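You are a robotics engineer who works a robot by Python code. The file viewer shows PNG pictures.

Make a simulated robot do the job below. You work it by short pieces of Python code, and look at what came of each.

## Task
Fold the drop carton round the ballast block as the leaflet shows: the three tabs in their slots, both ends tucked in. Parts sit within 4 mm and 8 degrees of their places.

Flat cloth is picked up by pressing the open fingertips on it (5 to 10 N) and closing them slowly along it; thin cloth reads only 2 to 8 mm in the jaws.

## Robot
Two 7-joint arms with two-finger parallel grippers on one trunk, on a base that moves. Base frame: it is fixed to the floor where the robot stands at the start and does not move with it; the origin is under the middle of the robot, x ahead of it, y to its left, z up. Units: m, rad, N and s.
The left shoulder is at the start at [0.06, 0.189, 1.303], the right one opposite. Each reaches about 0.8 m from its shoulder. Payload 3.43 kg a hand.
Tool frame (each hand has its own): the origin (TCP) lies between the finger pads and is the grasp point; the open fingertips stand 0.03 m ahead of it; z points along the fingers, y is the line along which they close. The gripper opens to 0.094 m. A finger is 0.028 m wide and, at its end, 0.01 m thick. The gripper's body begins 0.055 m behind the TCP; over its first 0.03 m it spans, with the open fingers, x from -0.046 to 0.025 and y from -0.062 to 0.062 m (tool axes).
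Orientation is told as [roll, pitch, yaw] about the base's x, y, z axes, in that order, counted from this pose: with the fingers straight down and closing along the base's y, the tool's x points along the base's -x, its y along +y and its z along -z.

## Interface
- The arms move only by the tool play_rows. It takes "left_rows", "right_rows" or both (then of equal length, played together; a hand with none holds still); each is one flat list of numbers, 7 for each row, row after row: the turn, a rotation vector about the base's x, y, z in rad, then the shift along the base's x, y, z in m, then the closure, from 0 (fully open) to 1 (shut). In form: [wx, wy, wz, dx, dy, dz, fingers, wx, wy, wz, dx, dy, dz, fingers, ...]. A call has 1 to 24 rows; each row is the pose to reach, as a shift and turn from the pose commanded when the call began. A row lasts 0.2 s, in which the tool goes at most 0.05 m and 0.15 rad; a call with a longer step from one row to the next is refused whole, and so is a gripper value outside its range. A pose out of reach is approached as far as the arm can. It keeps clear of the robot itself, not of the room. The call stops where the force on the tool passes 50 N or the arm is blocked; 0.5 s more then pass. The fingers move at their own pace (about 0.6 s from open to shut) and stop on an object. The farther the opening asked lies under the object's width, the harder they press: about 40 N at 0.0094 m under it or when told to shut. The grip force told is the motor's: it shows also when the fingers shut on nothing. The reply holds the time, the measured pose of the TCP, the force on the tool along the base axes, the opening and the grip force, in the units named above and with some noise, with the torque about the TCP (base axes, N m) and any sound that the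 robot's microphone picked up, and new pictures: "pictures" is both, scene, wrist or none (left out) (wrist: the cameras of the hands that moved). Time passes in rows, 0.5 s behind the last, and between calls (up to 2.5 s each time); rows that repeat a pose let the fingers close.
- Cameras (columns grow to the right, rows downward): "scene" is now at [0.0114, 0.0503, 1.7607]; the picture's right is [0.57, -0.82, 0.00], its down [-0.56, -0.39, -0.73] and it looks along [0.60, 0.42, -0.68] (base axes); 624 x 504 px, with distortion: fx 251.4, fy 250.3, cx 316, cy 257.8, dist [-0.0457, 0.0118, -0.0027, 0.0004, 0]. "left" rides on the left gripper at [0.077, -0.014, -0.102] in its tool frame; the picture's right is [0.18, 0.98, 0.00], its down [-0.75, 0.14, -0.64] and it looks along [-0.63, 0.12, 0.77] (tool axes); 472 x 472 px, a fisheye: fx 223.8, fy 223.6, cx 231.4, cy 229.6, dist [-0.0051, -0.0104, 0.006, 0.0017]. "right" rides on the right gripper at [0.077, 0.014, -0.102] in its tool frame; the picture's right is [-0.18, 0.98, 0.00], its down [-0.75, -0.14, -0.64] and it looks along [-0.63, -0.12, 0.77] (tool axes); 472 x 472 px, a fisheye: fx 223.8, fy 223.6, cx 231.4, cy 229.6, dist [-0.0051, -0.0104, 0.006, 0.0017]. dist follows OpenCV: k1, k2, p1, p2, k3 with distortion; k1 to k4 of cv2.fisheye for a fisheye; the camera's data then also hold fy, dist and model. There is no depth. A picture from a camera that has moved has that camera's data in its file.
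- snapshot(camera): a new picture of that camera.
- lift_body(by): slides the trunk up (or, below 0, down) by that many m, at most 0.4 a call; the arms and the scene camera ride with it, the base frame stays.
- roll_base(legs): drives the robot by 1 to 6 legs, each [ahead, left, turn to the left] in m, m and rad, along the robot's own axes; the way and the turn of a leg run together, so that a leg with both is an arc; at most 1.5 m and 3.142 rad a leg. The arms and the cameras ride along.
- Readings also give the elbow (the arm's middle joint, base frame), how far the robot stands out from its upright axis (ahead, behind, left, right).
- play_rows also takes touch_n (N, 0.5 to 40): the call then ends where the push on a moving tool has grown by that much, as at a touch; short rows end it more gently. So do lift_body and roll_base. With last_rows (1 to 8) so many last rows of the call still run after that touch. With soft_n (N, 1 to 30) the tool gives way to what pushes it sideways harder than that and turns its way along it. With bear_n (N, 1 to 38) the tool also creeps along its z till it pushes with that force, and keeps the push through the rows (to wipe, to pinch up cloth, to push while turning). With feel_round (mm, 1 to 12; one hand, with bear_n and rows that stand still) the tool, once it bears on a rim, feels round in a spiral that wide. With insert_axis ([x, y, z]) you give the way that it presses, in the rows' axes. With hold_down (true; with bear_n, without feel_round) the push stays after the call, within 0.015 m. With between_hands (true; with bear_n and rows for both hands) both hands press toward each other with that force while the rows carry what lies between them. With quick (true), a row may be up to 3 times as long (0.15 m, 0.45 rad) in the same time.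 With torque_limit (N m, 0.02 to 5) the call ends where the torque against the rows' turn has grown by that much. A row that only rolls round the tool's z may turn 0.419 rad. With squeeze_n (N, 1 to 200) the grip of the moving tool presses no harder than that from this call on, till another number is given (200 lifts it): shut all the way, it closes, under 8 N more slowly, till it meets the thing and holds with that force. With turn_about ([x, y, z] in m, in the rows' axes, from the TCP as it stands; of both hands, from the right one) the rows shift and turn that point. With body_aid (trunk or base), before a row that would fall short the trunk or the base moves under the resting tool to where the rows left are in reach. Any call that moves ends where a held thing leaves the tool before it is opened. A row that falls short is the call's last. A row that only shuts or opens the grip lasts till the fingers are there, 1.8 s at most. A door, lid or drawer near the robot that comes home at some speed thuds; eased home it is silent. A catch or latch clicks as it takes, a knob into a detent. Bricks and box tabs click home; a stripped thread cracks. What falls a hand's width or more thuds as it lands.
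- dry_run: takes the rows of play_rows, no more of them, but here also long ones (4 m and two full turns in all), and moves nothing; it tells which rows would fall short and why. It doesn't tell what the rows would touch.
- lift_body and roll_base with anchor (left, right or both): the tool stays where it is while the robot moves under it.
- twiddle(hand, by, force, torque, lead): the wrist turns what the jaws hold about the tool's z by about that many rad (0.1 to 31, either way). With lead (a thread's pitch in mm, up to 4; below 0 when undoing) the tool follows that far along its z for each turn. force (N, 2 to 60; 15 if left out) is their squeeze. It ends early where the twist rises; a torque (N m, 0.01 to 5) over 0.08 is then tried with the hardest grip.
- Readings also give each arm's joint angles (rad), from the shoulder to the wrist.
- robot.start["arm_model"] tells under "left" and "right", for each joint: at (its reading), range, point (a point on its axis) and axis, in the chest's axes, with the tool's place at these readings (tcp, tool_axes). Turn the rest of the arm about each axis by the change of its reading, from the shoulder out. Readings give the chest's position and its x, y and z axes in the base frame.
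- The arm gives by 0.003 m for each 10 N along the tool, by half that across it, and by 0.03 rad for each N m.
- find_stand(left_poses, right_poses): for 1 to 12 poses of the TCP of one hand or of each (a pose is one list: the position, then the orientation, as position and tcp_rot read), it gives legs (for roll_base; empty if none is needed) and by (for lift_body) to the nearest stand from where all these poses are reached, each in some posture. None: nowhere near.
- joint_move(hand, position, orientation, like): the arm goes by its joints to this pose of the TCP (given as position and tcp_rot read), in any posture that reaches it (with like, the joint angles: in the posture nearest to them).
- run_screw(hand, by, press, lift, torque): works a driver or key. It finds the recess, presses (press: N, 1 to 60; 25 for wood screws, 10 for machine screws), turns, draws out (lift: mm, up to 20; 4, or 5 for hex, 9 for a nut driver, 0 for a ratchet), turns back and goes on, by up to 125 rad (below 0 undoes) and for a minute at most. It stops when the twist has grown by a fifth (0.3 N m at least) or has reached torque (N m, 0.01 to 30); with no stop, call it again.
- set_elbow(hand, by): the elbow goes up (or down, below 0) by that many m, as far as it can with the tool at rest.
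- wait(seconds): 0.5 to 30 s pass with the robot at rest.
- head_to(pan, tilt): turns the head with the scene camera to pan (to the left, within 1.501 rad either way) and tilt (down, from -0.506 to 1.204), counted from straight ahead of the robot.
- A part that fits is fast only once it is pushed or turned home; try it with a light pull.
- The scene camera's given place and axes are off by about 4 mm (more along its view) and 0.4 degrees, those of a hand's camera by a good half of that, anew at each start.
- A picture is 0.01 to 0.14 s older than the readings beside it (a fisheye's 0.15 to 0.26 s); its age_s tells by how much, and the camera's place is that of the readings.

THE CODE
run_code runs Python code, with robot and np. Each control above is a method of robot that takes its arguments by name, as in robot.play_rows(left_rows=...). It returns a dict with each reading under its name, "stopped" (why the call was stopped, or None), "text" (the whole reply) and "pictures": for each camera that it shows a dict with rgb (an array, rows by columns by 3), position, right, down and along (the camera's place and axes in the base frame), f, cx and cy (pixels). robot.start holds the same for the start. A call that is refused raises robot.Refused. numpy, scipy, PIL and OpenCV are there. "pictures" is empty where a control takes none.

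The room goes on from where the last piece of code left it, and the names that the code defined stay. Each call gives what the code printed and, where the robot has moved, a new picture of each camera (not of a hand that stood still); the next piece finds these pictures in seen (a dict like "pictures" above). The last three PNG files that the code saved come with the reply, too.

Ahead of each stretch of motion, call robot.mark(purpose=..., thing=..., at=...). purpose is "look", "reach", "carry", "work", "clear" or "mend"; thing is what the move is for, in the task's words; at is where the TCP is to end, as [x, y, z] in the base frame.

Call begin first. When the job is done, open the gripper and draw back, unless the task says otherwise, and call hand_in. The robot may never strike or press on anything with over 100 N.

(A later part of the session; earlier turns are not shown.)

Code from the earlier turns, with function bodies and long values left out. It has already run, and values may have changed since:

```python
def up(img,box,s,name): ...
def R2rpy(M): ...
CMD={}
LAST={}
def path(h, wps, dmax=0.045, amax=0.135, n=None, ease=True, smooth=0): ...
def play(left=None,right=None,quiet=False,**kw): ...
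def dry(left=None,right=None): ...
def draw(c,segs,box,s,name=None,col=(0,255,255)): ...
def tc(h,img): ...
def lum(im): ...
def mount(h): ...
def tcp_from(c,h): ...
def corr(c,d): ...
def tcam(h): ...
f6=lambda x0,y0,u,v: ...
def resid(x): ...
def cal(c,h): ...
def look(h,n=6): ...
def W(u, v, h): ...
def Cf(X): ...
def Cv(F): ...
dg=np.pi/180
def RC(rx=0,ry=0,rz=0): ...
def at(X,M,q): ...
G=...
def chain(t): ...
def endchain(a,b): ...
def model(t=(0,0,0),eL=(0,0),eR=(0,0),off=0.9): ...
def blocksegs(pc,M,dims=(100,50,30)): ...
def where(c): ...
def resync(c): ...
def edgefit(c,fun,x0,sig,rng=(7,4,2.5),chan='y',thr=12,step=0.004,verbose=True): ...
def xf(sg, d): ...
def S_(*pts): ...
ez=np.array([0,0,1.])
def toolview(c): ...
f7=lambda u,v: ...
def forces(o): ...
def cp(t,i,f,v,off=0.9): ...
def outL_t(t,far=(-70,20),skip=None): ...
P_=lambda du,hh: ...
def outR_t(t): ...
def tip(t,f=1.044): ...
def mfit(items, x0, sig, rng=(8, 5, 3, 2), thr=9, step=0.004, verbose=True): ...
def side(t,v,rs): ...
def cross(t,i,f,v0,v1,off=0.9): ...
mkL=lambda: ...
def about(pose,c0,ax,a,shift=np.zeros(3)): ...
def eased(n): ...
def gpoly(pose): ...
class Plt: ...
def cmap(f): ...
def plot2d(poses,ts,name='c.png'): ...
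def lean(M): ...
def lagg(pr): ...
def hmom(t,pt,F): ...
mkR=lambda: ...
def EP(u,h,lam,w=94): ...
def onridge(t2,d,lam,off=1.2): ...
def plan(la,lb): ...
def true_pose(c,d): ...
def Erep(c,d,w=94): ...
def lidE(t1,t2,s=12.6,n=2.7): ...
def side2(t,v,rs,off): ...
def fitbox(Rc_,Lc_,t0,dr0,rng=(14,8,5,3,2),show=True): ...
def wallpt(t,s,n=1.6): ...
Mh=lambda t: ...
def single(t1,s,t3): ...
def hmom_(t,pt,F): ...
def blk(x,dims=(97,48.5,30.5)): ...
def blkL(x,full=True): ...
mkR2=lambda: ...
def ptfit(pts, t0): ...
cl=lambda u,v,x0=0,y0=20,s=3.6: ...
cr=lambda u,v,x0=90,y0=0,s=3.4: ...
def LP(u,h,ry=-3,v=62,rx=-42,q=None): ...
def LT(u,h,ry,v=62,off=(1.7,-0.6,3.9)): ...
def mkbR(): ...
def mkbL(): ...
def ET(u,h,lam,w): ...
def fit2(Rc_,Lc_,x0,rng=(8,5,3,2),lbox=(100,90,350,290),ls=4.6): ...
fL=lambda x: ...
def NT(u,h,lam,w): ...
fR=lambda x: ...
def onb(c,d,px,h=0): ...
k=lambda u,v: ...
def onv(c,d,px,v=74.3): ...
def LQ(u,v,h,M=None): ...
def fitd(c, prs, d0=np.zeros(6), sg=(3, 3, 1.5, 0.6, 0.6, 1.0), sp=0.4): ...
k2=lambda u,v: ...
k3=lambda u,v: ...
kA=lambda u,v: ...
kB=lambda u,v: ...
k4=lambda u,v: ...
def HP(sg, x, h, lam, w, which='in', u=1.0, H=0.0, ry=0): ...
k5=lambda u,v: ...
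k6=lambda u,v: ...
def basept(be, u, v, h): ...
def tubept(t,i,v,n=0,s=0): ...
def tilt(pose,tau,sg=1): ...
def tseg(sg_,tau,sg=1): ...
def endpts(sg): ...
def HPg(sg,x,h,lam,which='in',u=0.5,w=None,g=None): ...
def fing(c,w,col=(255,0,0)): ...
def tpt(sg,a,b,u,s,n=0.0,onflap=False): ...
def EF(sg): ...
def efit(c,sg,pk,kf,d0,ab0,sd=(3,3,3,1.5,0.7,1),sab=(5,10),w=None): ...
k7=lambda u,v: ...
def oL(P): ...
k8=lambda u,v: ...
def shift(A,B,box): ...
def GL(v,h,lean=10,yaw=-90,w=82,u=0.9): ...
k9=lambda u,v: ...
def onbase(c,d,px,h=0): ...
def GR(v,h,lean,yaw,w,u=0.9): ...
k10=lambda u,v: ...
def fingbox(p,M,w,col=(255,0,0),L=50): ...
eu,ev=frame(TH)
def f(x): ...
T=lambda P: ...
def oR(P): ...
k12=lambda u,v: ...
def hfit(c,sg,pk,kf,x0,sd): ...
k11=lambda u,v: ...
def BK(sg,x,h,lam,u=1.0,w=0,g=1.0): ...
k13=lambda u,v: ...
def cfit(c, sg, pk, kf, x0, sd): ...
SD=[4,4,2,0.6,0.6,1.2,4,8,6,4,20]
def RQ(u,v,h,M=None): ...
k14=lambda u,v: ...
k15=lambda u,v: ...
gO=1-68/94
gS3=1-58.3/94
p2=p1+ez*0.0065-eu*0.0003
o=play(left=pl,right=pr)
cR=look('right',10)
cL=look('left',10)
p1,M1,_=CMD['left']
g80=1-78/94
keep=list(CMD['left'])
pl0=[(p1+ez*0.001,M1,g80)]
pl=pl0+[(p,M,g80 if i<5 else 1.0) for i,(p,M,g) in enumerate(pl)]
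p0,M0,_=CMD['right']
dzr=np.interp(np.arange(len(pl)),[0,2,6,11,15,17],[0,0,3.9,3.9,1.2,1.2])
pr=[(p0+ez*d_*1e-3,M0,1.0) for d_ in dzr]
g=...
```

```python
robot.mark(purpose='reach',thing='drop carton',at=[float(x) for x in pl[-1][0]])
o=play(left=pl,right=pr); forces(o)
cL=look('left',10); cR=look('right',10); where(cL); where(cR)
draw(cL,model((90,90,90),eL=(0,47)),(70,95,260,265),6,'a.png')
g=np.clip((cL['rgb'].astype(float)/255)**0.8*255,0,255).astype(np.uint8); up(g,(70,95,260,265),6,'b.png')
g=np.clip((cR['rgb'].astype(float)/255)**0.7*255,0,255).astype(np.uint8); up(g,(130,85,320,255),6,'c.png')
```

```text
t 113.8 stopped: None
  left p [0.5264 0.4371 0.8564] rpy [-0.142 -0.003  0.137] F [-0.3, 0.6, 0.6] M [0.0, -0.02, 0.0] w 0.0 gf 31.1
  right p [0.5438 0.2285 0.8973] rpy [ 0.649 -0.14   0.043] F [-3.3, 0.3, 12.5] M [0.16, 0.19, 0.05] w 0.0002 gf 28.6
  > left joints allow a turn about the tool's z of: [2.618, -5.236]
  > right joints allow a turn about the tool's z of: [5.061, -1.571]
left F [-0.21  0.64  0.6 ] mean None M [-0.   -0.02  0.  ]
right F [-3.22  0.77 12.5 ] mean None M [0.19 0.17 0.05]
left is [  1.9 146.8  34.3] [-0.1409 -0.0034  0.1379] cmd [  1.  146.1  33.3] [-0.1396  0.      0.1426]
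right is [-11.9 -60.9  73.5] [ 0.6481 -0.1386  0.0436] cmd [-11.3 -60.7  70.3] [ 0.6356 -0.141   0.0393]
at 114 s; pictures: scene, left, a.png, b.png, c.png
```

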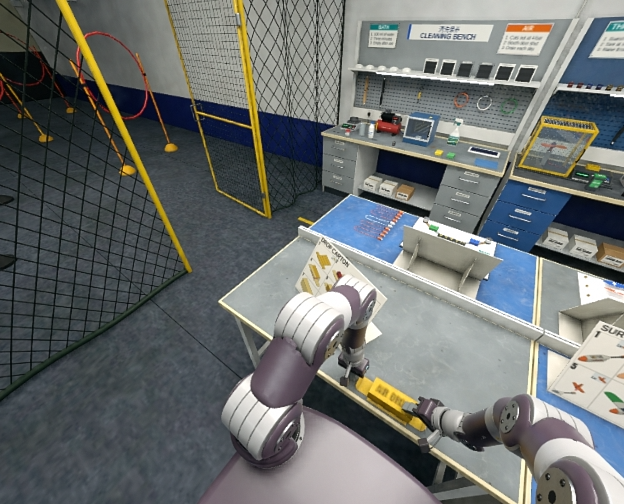

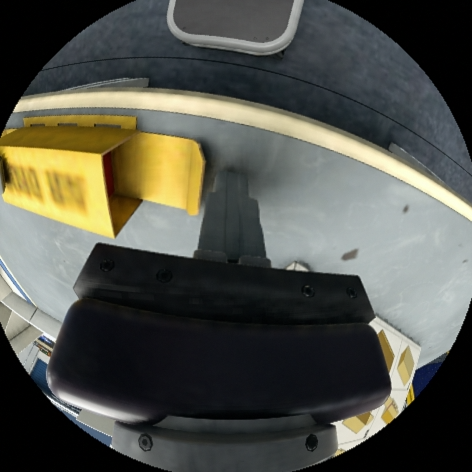

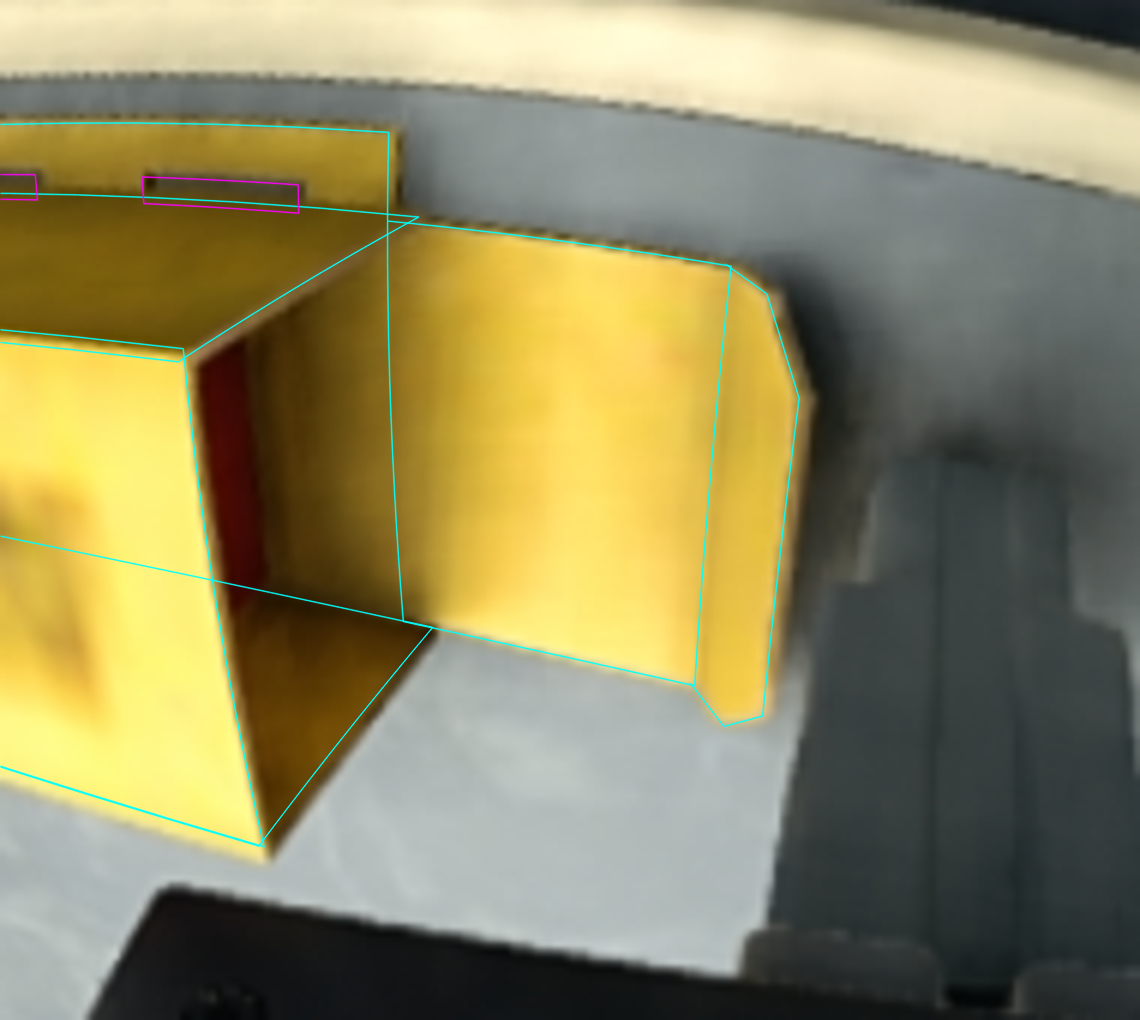

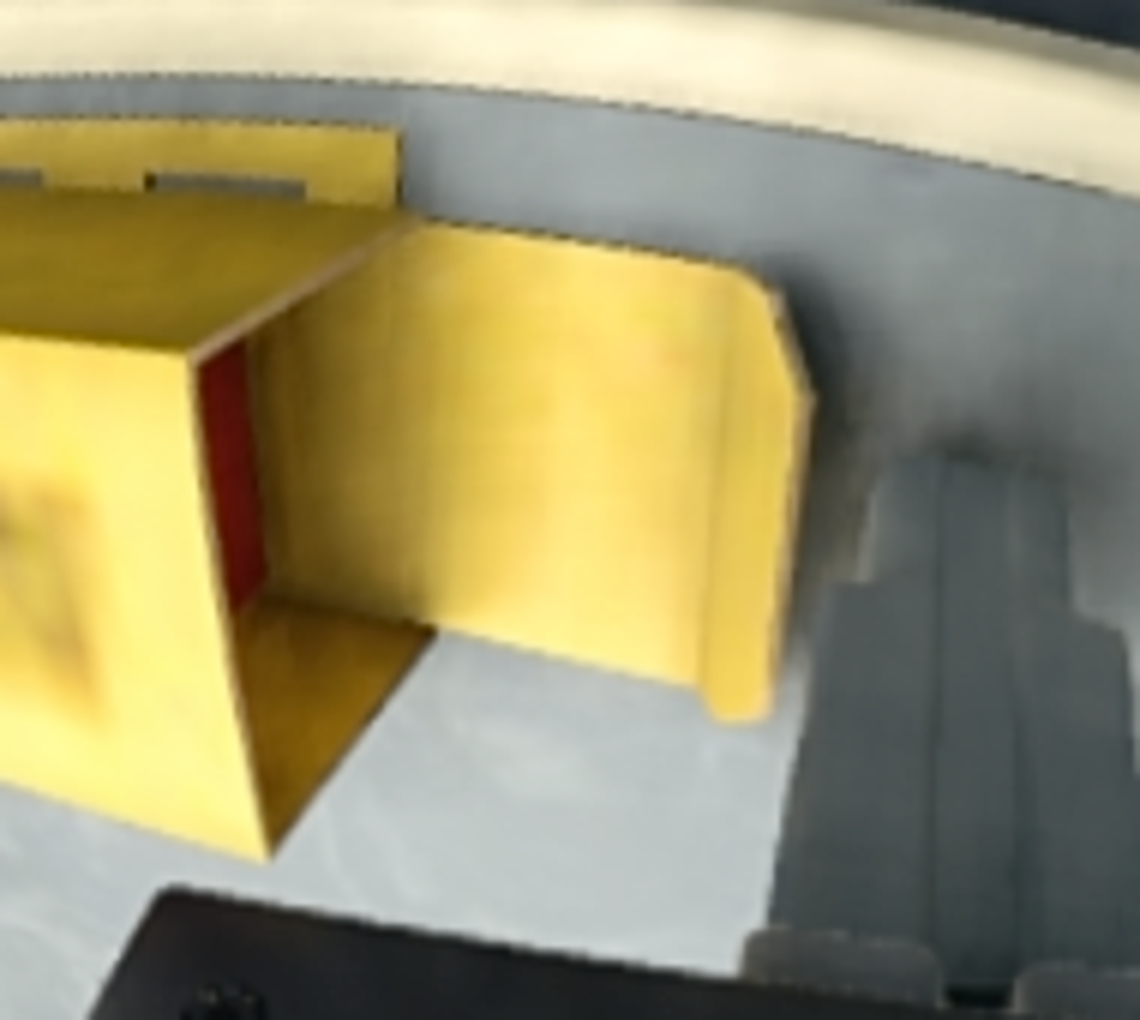

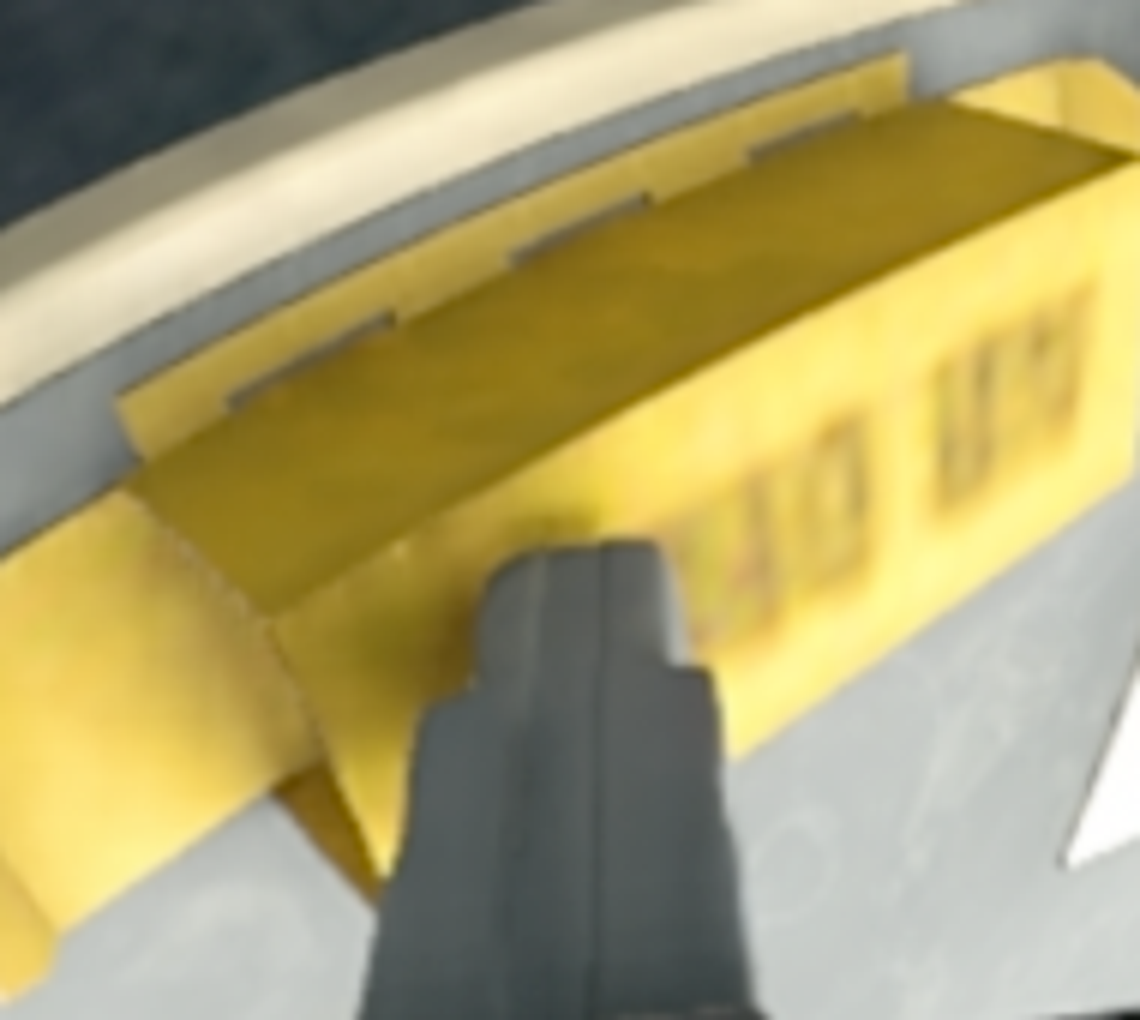

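```python
k16=lambda u,v:cl(u,v,70,95,6)
xl_=cfit(cL,1,dict(lipN=(403,130),s1=(305,196),s2=(146,187),foot=(420,215),ridge=(190,358),back=(270,864),hinge=(440,632),c1=(733,266),c2=(698,688),t1=(775,290),t2=(810,398),t3=(768,716),t4=(722,724)),k16,[0,0,0,0,0,0,0,0,0,0,47],SD)
print('block',onbase(cL,xl_[:6],[k16(248,345),k16(260,470),k16(268,580)]))
p,M=tcp_from(cL['raw'],'left')
# finger outline: back face as seen
fs=[]
for y in(-10,-11,-12):
    P=[p+M@np.array(q)*1e-3 for q in[(-14,y,30),(14,y,30),(14,y,7)]]; fs+=[(a,b,(255,0,0) if y==-10 else (0,255,0)) for a,b in zip(P,P[1:])]
gg=dict(cL); gg['rgb']=np.clip((cL['rgb'].astype(float)/255)**0.55*255,0,255).astype(np.uint8)
draw(gg,fs[:2],(185,155,275,235),12,'a.png')
```

```text
d [-0.5  0.3 -0.2 -0.7 -0.3 -0.3] walls [1.8 0.7 0. ] a,b [ 2.2 46.5] res [-0.9 -0.2  0.4 -0.2  0.7 -0.2  0.4  0.  -0.4 -0.2  0.6  0.2 -0.6  0.5 -0.1 -0.2 -0.8 -0.7  0.3  0.6 -0.5  0.  -0.1 -0.   1.1  0.3]
hinge,back,ridge,foot [[31.3, -0.5], [33.4, 45.2], [-27.9, 46.4], [-28.0, 1.2]]
tip [  1.1 126.   12.3] crease [  1.1 112.7  -0.9] hinge [ 0.9 70.5 -2. ]
finger back edge [  1.9 132.7   6.1]
block [[-8.  47.7]
 [10.1 48.1]
 [27.6 47.4]]
at 114 s; pictures: a.png
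```

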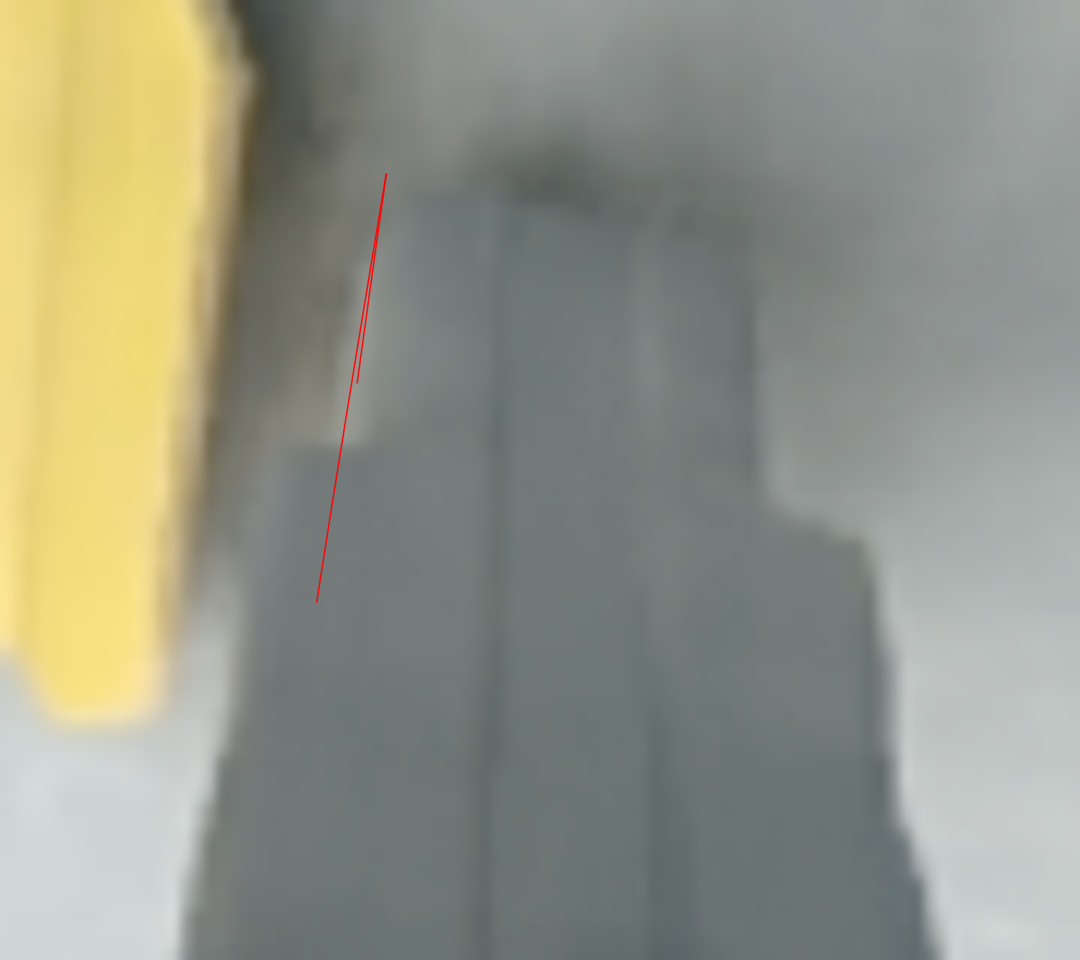

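```python
p,M=tcp_from(cL['raw'],'left'); offL=CMD['left'][0]-p
e2=lambda a:np.array([np.cos(a*dg),np.sin(a*dg)])
def tuckpt(Hh,a,b,lam=8,s0=11.0,r=2.5):
    ph=a+b; c=np.array(Hh)+G['Lf']*e2(a); n=e2(ph-90); upv=e2(90-lam); out=e2(-lam)
    if ph<90-lam:
        T=c+18.7*e2(ph)+n; return T-(18.7-s0+r)*upv
    s=s0-r*(ph-(90-lam))*dg; Cc=c+s*e2(ph)+(1+r)*n; return Cc-r*(upv+out)
HL=(70.5,-1.6)
AB=[(1.5,53),(1.5,66),(1.5,80),(3,90),(10,91),(19,93),(28,97),(37,103),(45,108),(51,110)]
pts=[np.array([128.5,3.0])]+[tuckpt(HL,*ab) for ab in AB]; print(np.round(pts,1).tolist())
pl=[oL(BK(1,x,h,8,u=1.0)) for x,h in pts]
p0,M0,_=CMD['right']; pr=[(p0-eu*0.0015*min(1,(i+1)/3),M0,1.0) for i in range(len(pl))]
dry(left=pl,right=pr)
robot.mark(purpose='work',thing='drop carton',at=[float(x) for x in pl[-1][0]])
o=play(left=pl,right=pr); forces(o)
cL=look('left',10); where(cL)
draw(cL,xf(model((90,90,90),eL=AB[-1]),xl_[:6]),(130,95,300,265),6.5,'a.png')
g=np.clip((cL['rgb'].astype(float)/255)**0.8*255,0,255).astype(np.uint8); up(g,(130,95,300,265),6.5,'b.png')
```

```text
[[128.5, 3.0], [123.0, 4.0], [119.4, 6.3], [115.1, 7.8], [112.9, 9.2], [110.8, 14.3], [107.3, 20.3], [102.7, 25.6], [97.2, 29.9], [92.1, 32.9], [88.3, 34.9]]
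every row is in reach
t 116.5 stopped: None
  left p [0.5326 0.3926 0.885 ] rpy [-0.139 -0.004  0.138] F [-0.1, 0.9, 1.8] M [0.05, 0.04, -0.03] w 0.0 gf 31.3
  right p [0.5437 0.2283 0.897 ] rpy [ 0.651 -0.142  0.044] F [-0.5, 1.0, 13.9] M [0.17, 0.11, -0.03] w 0.0002 gf 28.8
  > left joints allow a turn about the tool's z of: [2.793, -4.887]
  > right joints allow a turn about the tool's z of: [5.061, -1.571]
left F [0.03 0.91 1.8 ] mean None M [ 0.06  0.03 -0.03]
right F [-0.35  1.06 13.9 ] mean None M [ 0.18  0.08 -0.03]
left is [  0.9 101.7  63.8] [-0.1362 -0.002   0.1386] cmd [  0.1 101.7  62.2] [-0.1396  0.      0.1426]
at 117 s; pictures: scene, left, a.png, b.png
```

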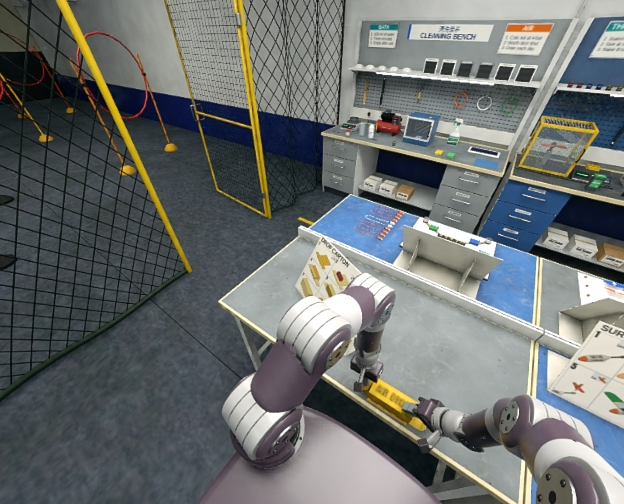

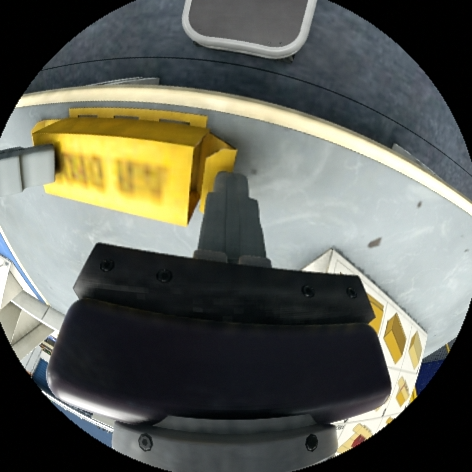

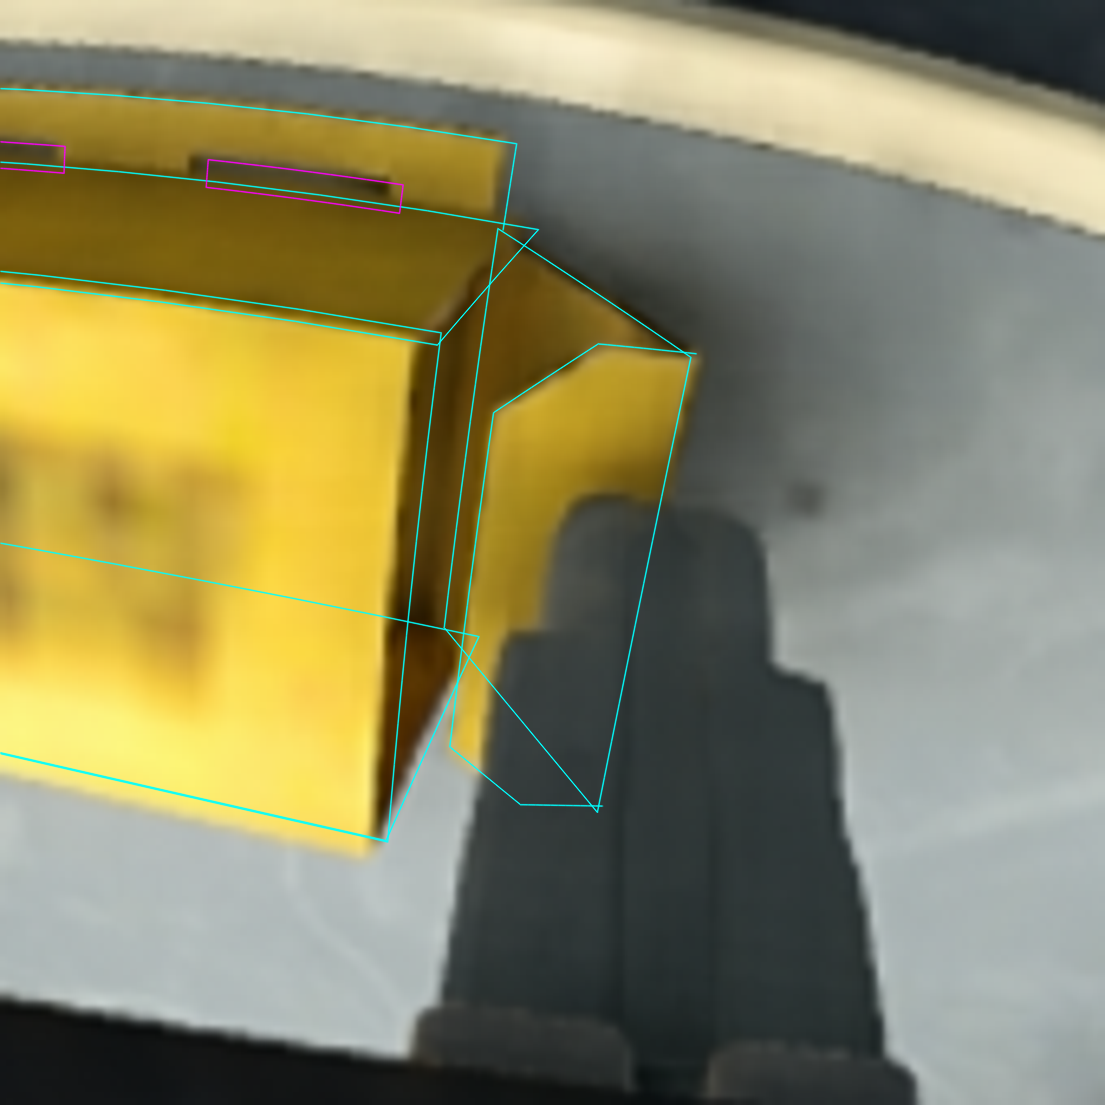

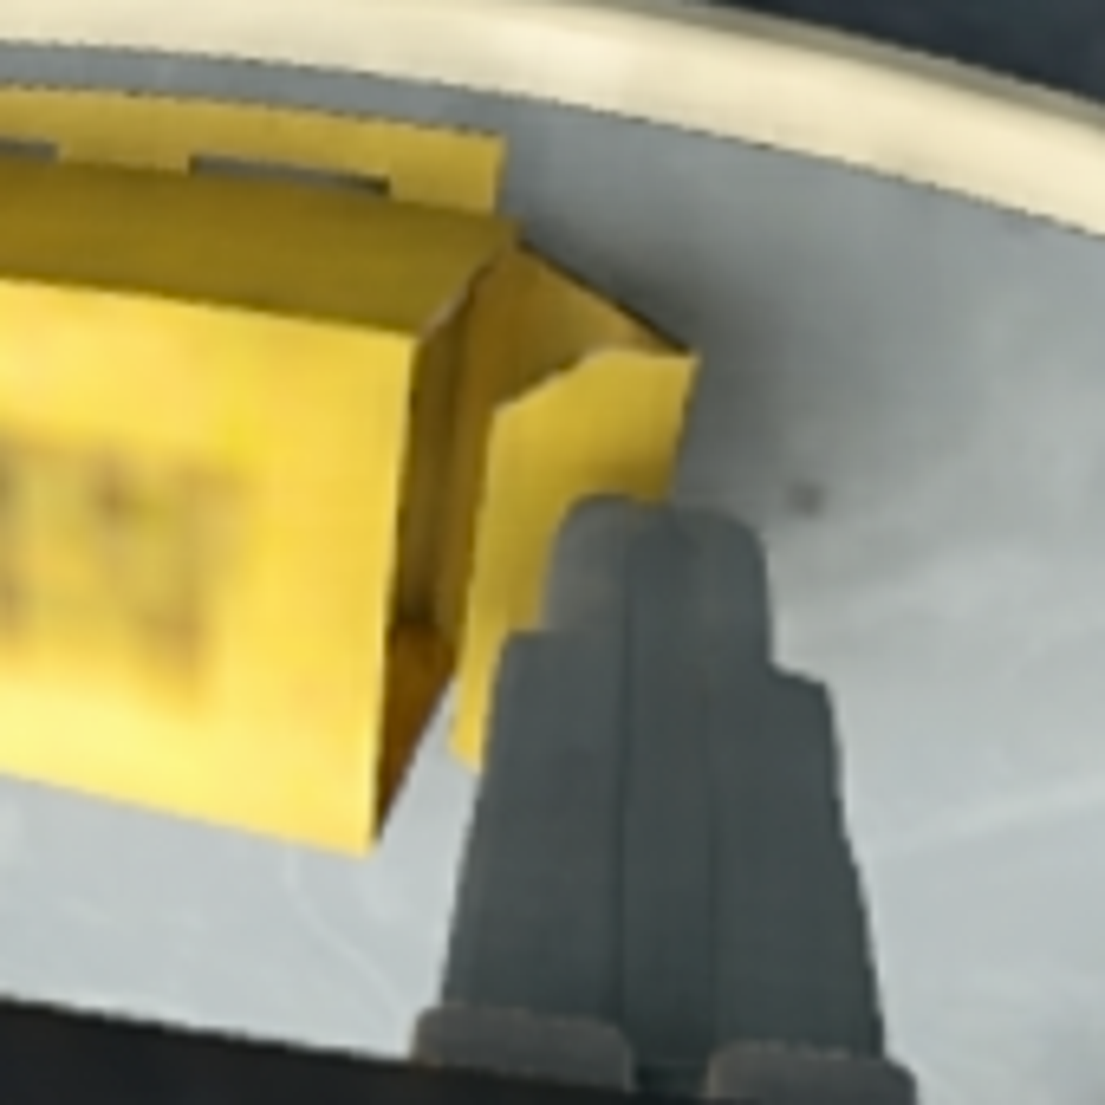

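```python
k17=lambda u,v:cl(u,v,130,95,6.5)
xl_=cfit(cL,1,dict(lipN=(505,136),s1=(388,196),s2=(190,174),foot=(520,220),ridge=(415,340),back=(368,858),c1=(693,356),t1=(603,350),t2=(495,410),t3=(450,750)),k17,[-0.5,-1,-0.5,0,0,0,1.5,0.3,0,50,108],[3,3,1.2,0.5,0.5,1,1.5,0.5,1,10,15])
T=lambda P:Cf(xf([(W(*P),)*2],xl_[:6])[0][0]).round(1)
print('lid edge low',T((1,74.4,44.1)),'tip outer',T(tpt(1,*xl_[9:],1,18.7,-1)))
```

```text
d [-0.9 -1.5  0.  -0.5  0.2 -0.5] walls [ 0.6  0.6 -0. ] a,b [ 48.  112.1] res [-0.6  0.7 -0.2  0.   0.5 -0.5  0.6  0.1 -0.1 -0.1 -0.   0.2  0.5 -0.3 -0.5 -0.5 -0.1  0.9  0.1 -0.3]
hinge,back,ridge,foot [[31.3, -0.5], [32.5, 45.2], [-28.9, 46.3], [-28.9, 1.1]]
tip [ 0.9 80.1 37.1] crease [ 1.  97.3 29.6] hinge [ 0.6 68.7 -1.5]
finger back edge [ 0.9 87.7 35.5]
lid edge low [ 0.8 73.3 43.4] tip outer [ 0.9 80.1 37.1]
at 117 s; pictures: none, as the robot has not moved
```

```python
p,M=tcp_from(cL['raw'],'left'); offL=CMD['left'][0]-p
HL=(68.7,-1.5); now=tuckpt(HL,48,112.1,s0=11.7); dd=np.array([87.7,35.5])-now; print(now,dd)
AB=[(54,110.5),(60,107.5),(64.5,104),(67,101.5)]
pts=[tuckpt(HL,*ab,s0=11.7)+dd for ab in AB]; print(np.round(pts,1).tolist())
xq,hq=pts[-1]
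seq=[(x,h,8) for x,h in pts]+[(xq+0.5,hq+3.3,9),(xq+6,hq+4.3,16),(xq+13,hq+2,23),(xq+16,hq-3.5,30),(xq+15.5,hq-8.5,36)]
print(np.round(seq,1).tolist())
pl=[oL(BK(1,x,h,l,u=1.0)) for x,h,l in seq]
dry(left=pl)
```

```text
[87.5749 33.9208] [0.1251 1.5792]
[[84.0, 37.7], [80.1, 39.7], [77.1, 41.1], [75.5, 41.9]]
[[84.0, 37.7, 8.0], [80.1, 39.7, 8.0], [77.1, 41.1, 8.0], [75.5, 41.9, 8.0], [76.0, 45.2, 9.0], [81.5, 46.2, 16.0], [88.5, 43.9, 23.0], [91.5, 38.4, 30.0], [91.0, 33.4, 36.0]]
every row is in reach
at 117 s; pictures: scene
```

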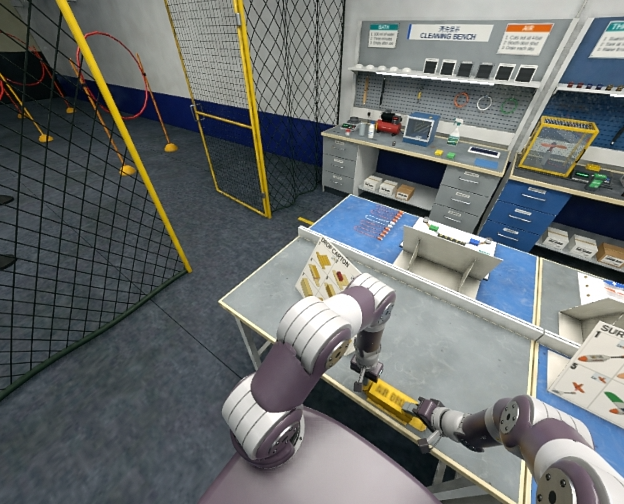

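```python
seq=seq[:4]+[(74.9,42.0,8)]+seq[4:]
pl=[oL(BK(1,x,h,l,u=1.0)) for x,h,l in seq]
robot.mark(purpose='work',thing='drop carton',at=[float(x) for x in pl[-1][0]])
o=play(left=pl); forces(o)
cL=look('left',10); where(cL)
draw(cL,xf(model((90,90,90),eL=(66,97)),xl_[:6]),(130,85,300,255),6.5,'a.png')
g=np.clip((cL['rgb'].astype(float)/255)**0.8*255,0,255).astype(np.uint8); up(g,(130,85,300,255),6.5,'b.png')
```

```text
t 118.9 stopped: None
  left p [0.5308 0.4078 0.8717] rpy [-0.626 -0.002  0.137] F [0.6, 2.1, 1.3] M [0.02, -0.02, 0.05] w 0.0 gf 30.6
  > left joints allow a turn about the tool's z of: [1.92, -4.712]
left F [0.89 1.99 1.3 ] mean None M [ 0.02 -0.02  0.05]
right F [ 0.13 -0.52 12.7 ] mean None M [ 0.15  0.12 -0.01]
left is [  0.7 117.9  50.6] [-0.6287 -0.0007  0.1385] cmd [  0.3 116.7  50.1] [-0.6283  0.      0.1426]
at 119 s; pictures: scene, left, a.png, b.png
```

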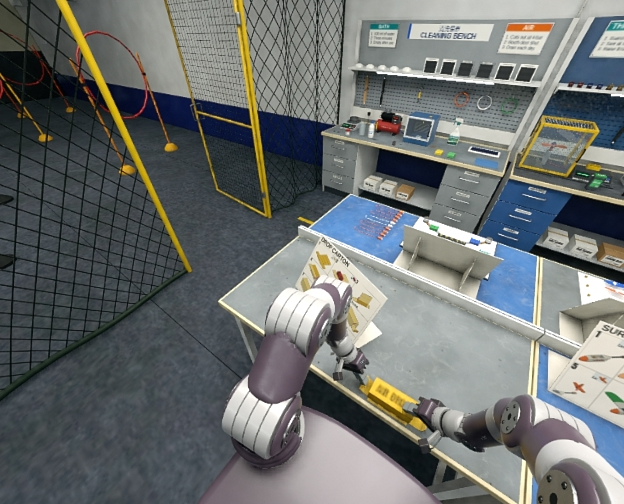

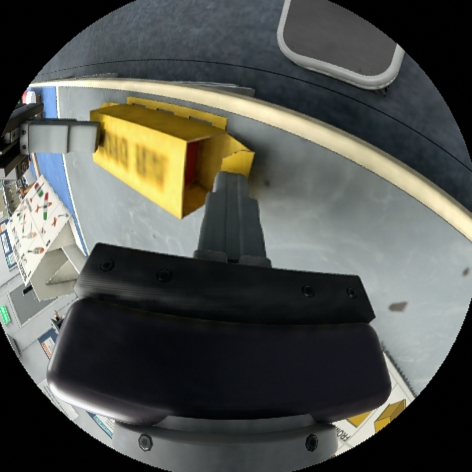

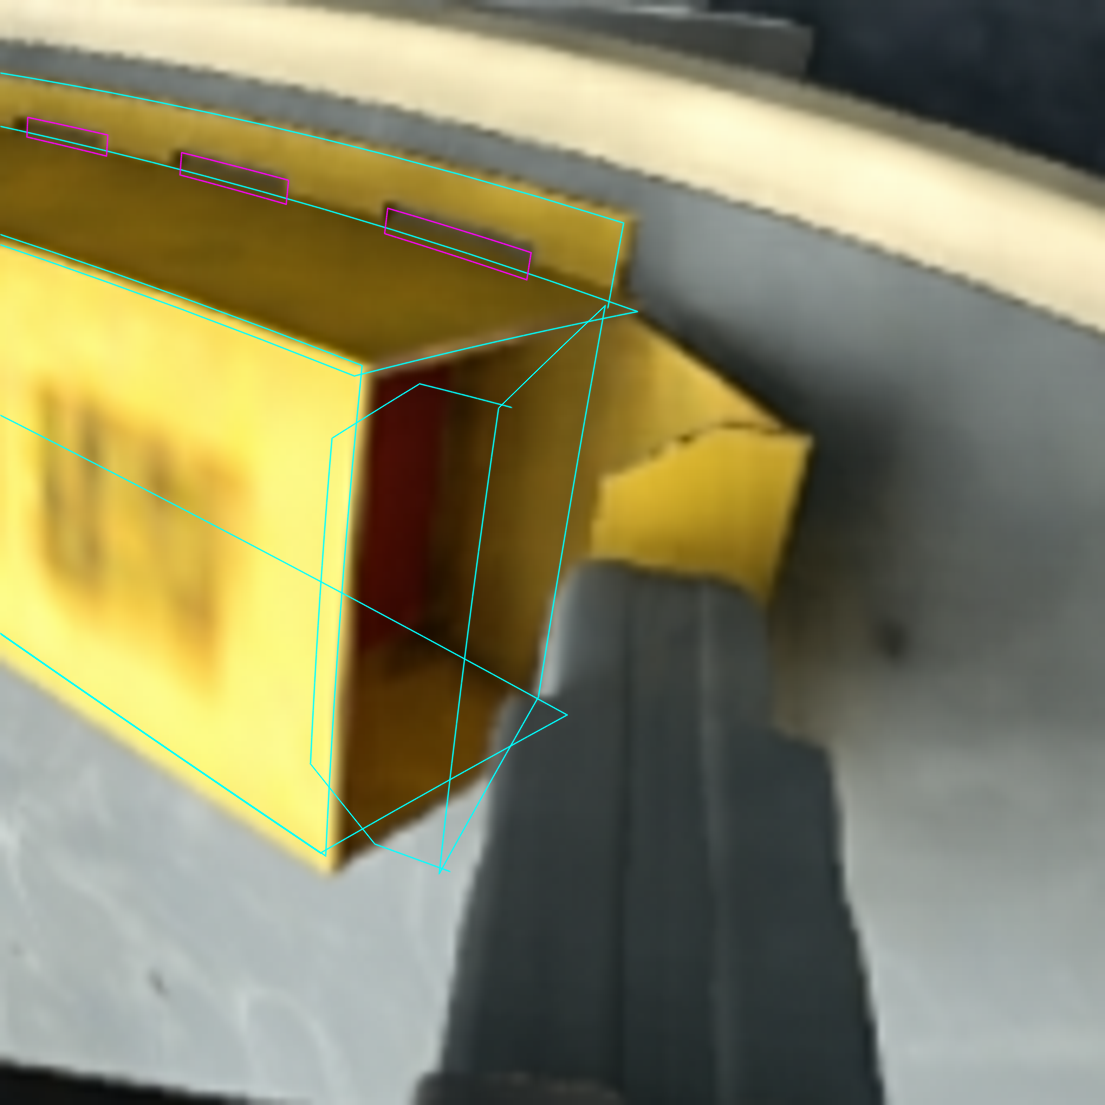

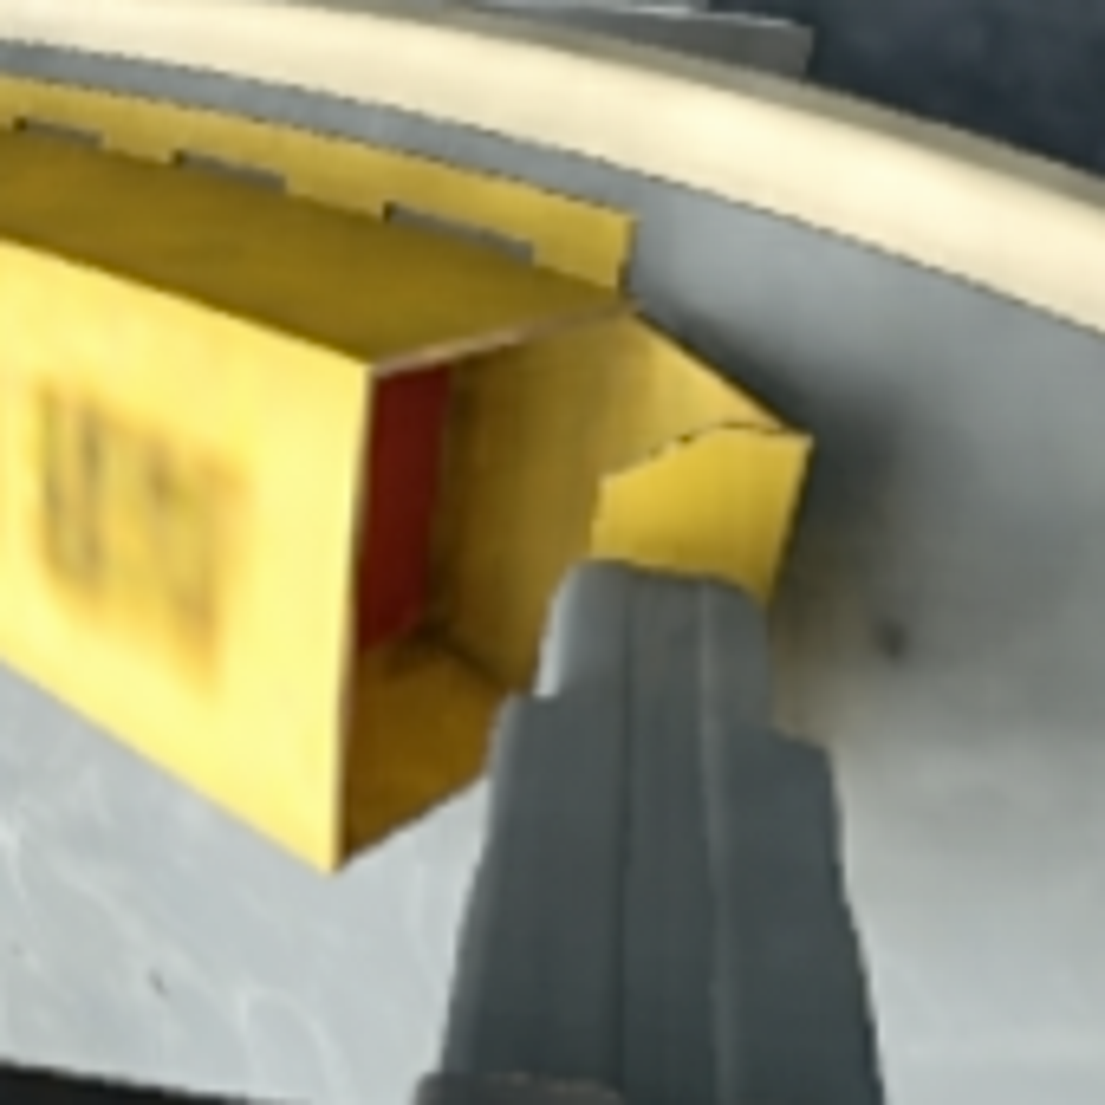

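```python
k18=lambda u,v:cl(u,v,130,85,6.5)
xl_=cfit(cL,1,dict(lipN=(637,217),s1=(532,258),s2=(386,215),s3=(285,188),foot=(637,305),ridge=(368,370),back=(333,876),c1=(808,440),t1=(725,425),t2=(602,480)),k18,[-0.5,-1,-0.5,0,0,0,0.6,0.5,0,30,112],[3,3,1.2,0.5,0.5,1,1.5,0.5,1,10,15])
print('lid edge low',Cf(xf([(W(1,74.4,44.1),)*2],xl_[:6])[0][0]).round(1))
o=robot.wait(seconds=1.0); LAST['o']=o; forces(o); print(o['text'][:500])
```

```text
d [-2.  -1.1  1.  -1.8  0.2 -0.7] walls [ 1.5  0.4 -0.2] a,b [ 27.3 116.2] res [-0.9  0.   0.5  0.4  0.5  0.1  0.4 -0.2  0.6  0.1 -0.5 -0.  -0.3 -0.1  0.6 -0.3 -1.6 -0.4  0.9  0.4]
hinge,back,ridge,foot [[31.3, -0.5], [33.2, 45.2], [-28.2, 46.1], [-28.0, 0.9]]
tip [ 0.3 93.2 28.5] crease [  0.4 107.2  16.1] hinge [-0.1 69.1 -2.1]
finger back edge [ 0.6 92.2 32.2]
lid edge low [ 0.1 74.7 42.8]
left F [0.69 2.02 1.3 ] mean [0.82 1.88 1.31] M [ 0.05 -0.03  0.  ]
right F [ 0.28 -0.14 13.8 ] mean [ 0.16 -0.78 14.12] M [0.14 0.12 0.02]
time: 119.9
left_position: [0.5307, 0.4075, 0.8719]
left_tcp_rot: [-0.623, -0.004, 0.139]
left_force: [0.4, 2.1, 1.3]
left_mean force: [0.54, 1.98, 1.31]
left_moment: [0.05, -0.02, 0.0]
left_width: 0.0
left_gripper_force: 31.3
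left_joint angles: [0.148, 0.932, 1.009, 1.082, 1.278, 0.649, -1.382]
left_elbow: [0.4484, 0.5073, 1.3036]
right_position: [0.5437, 0.2282, 0.897]
right_tcp_rot: [0.651, -0.143, 0.042]
right_force: [0.3, -0.1, 13.8]
right_mean force: [0.27, -0.75, 14.12]
right_moment: [0.1
at 120 s; pictures: scene
```

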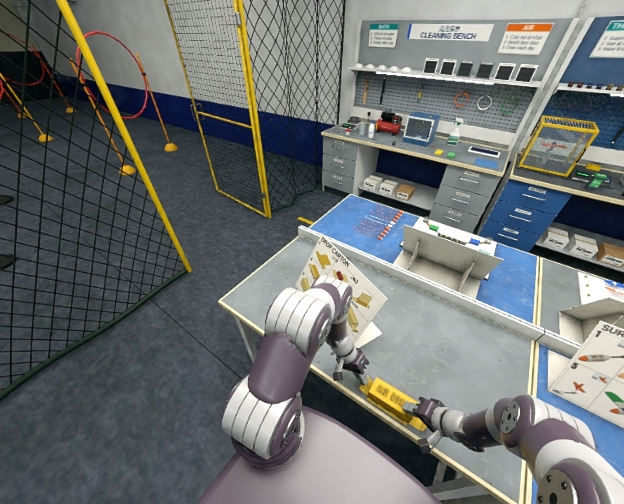

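```python
p,M=tcp_from(cL['raw'],'left'); offL=CMD['left'][0]-p
seq=[(96,35.5,32),(102,40,26),(109,42,20),(115,38,14),(117,31,9),(116,26.5,7)]
pl=[oL(BK(1,x,h,l,u=1.0)) for x,h,l in seq]
robot.mark(purpose='mend',thing='drop carton',at=[float(x) for x in pl[-1][0]])
o=play(left=pl); forces(o)
cL=look('left',10); where(cL)
draw(cL,xf(model((90,90,90),eL=(33,58)),[-0.9,-1,0,-0.5,0,-0.5]),(95,95,265,265),6.5,'a.png')
g=np.clip((cL['rgb'].astype(float)/255)**0.8*255,0,255).astype(np.uint8); up(g,(95,95,265,265),6.5,'b.png')
```

```text
t 122.1 stopped: None
  left p [0.5296 0.4173 0.876 ] rpy [-0.119 -0.003  0.14 ] F [0.2, 0.3, -0.1] M [0.0, -0.02, -0.02] w 0.0 gf 30.7
  > left joints allow a turn about the tool's z of: [2.793, -5.061]
left F [ 0.24  0.27 -0.1 ] mean None M [-0.   -0.02 -0.02]
right F [ 0.45  0.34 14.7 ] mean None M [ 0.19  0.11 -0.04]
left is [  0.2 126.4  53.6] [-0.1193 -0.004   0.1417] cmd [  0.5 128.3  54.7] [-0.1222  0.      0.1426]
at 122 s; pictures: scene, left, a.png, b.png
```

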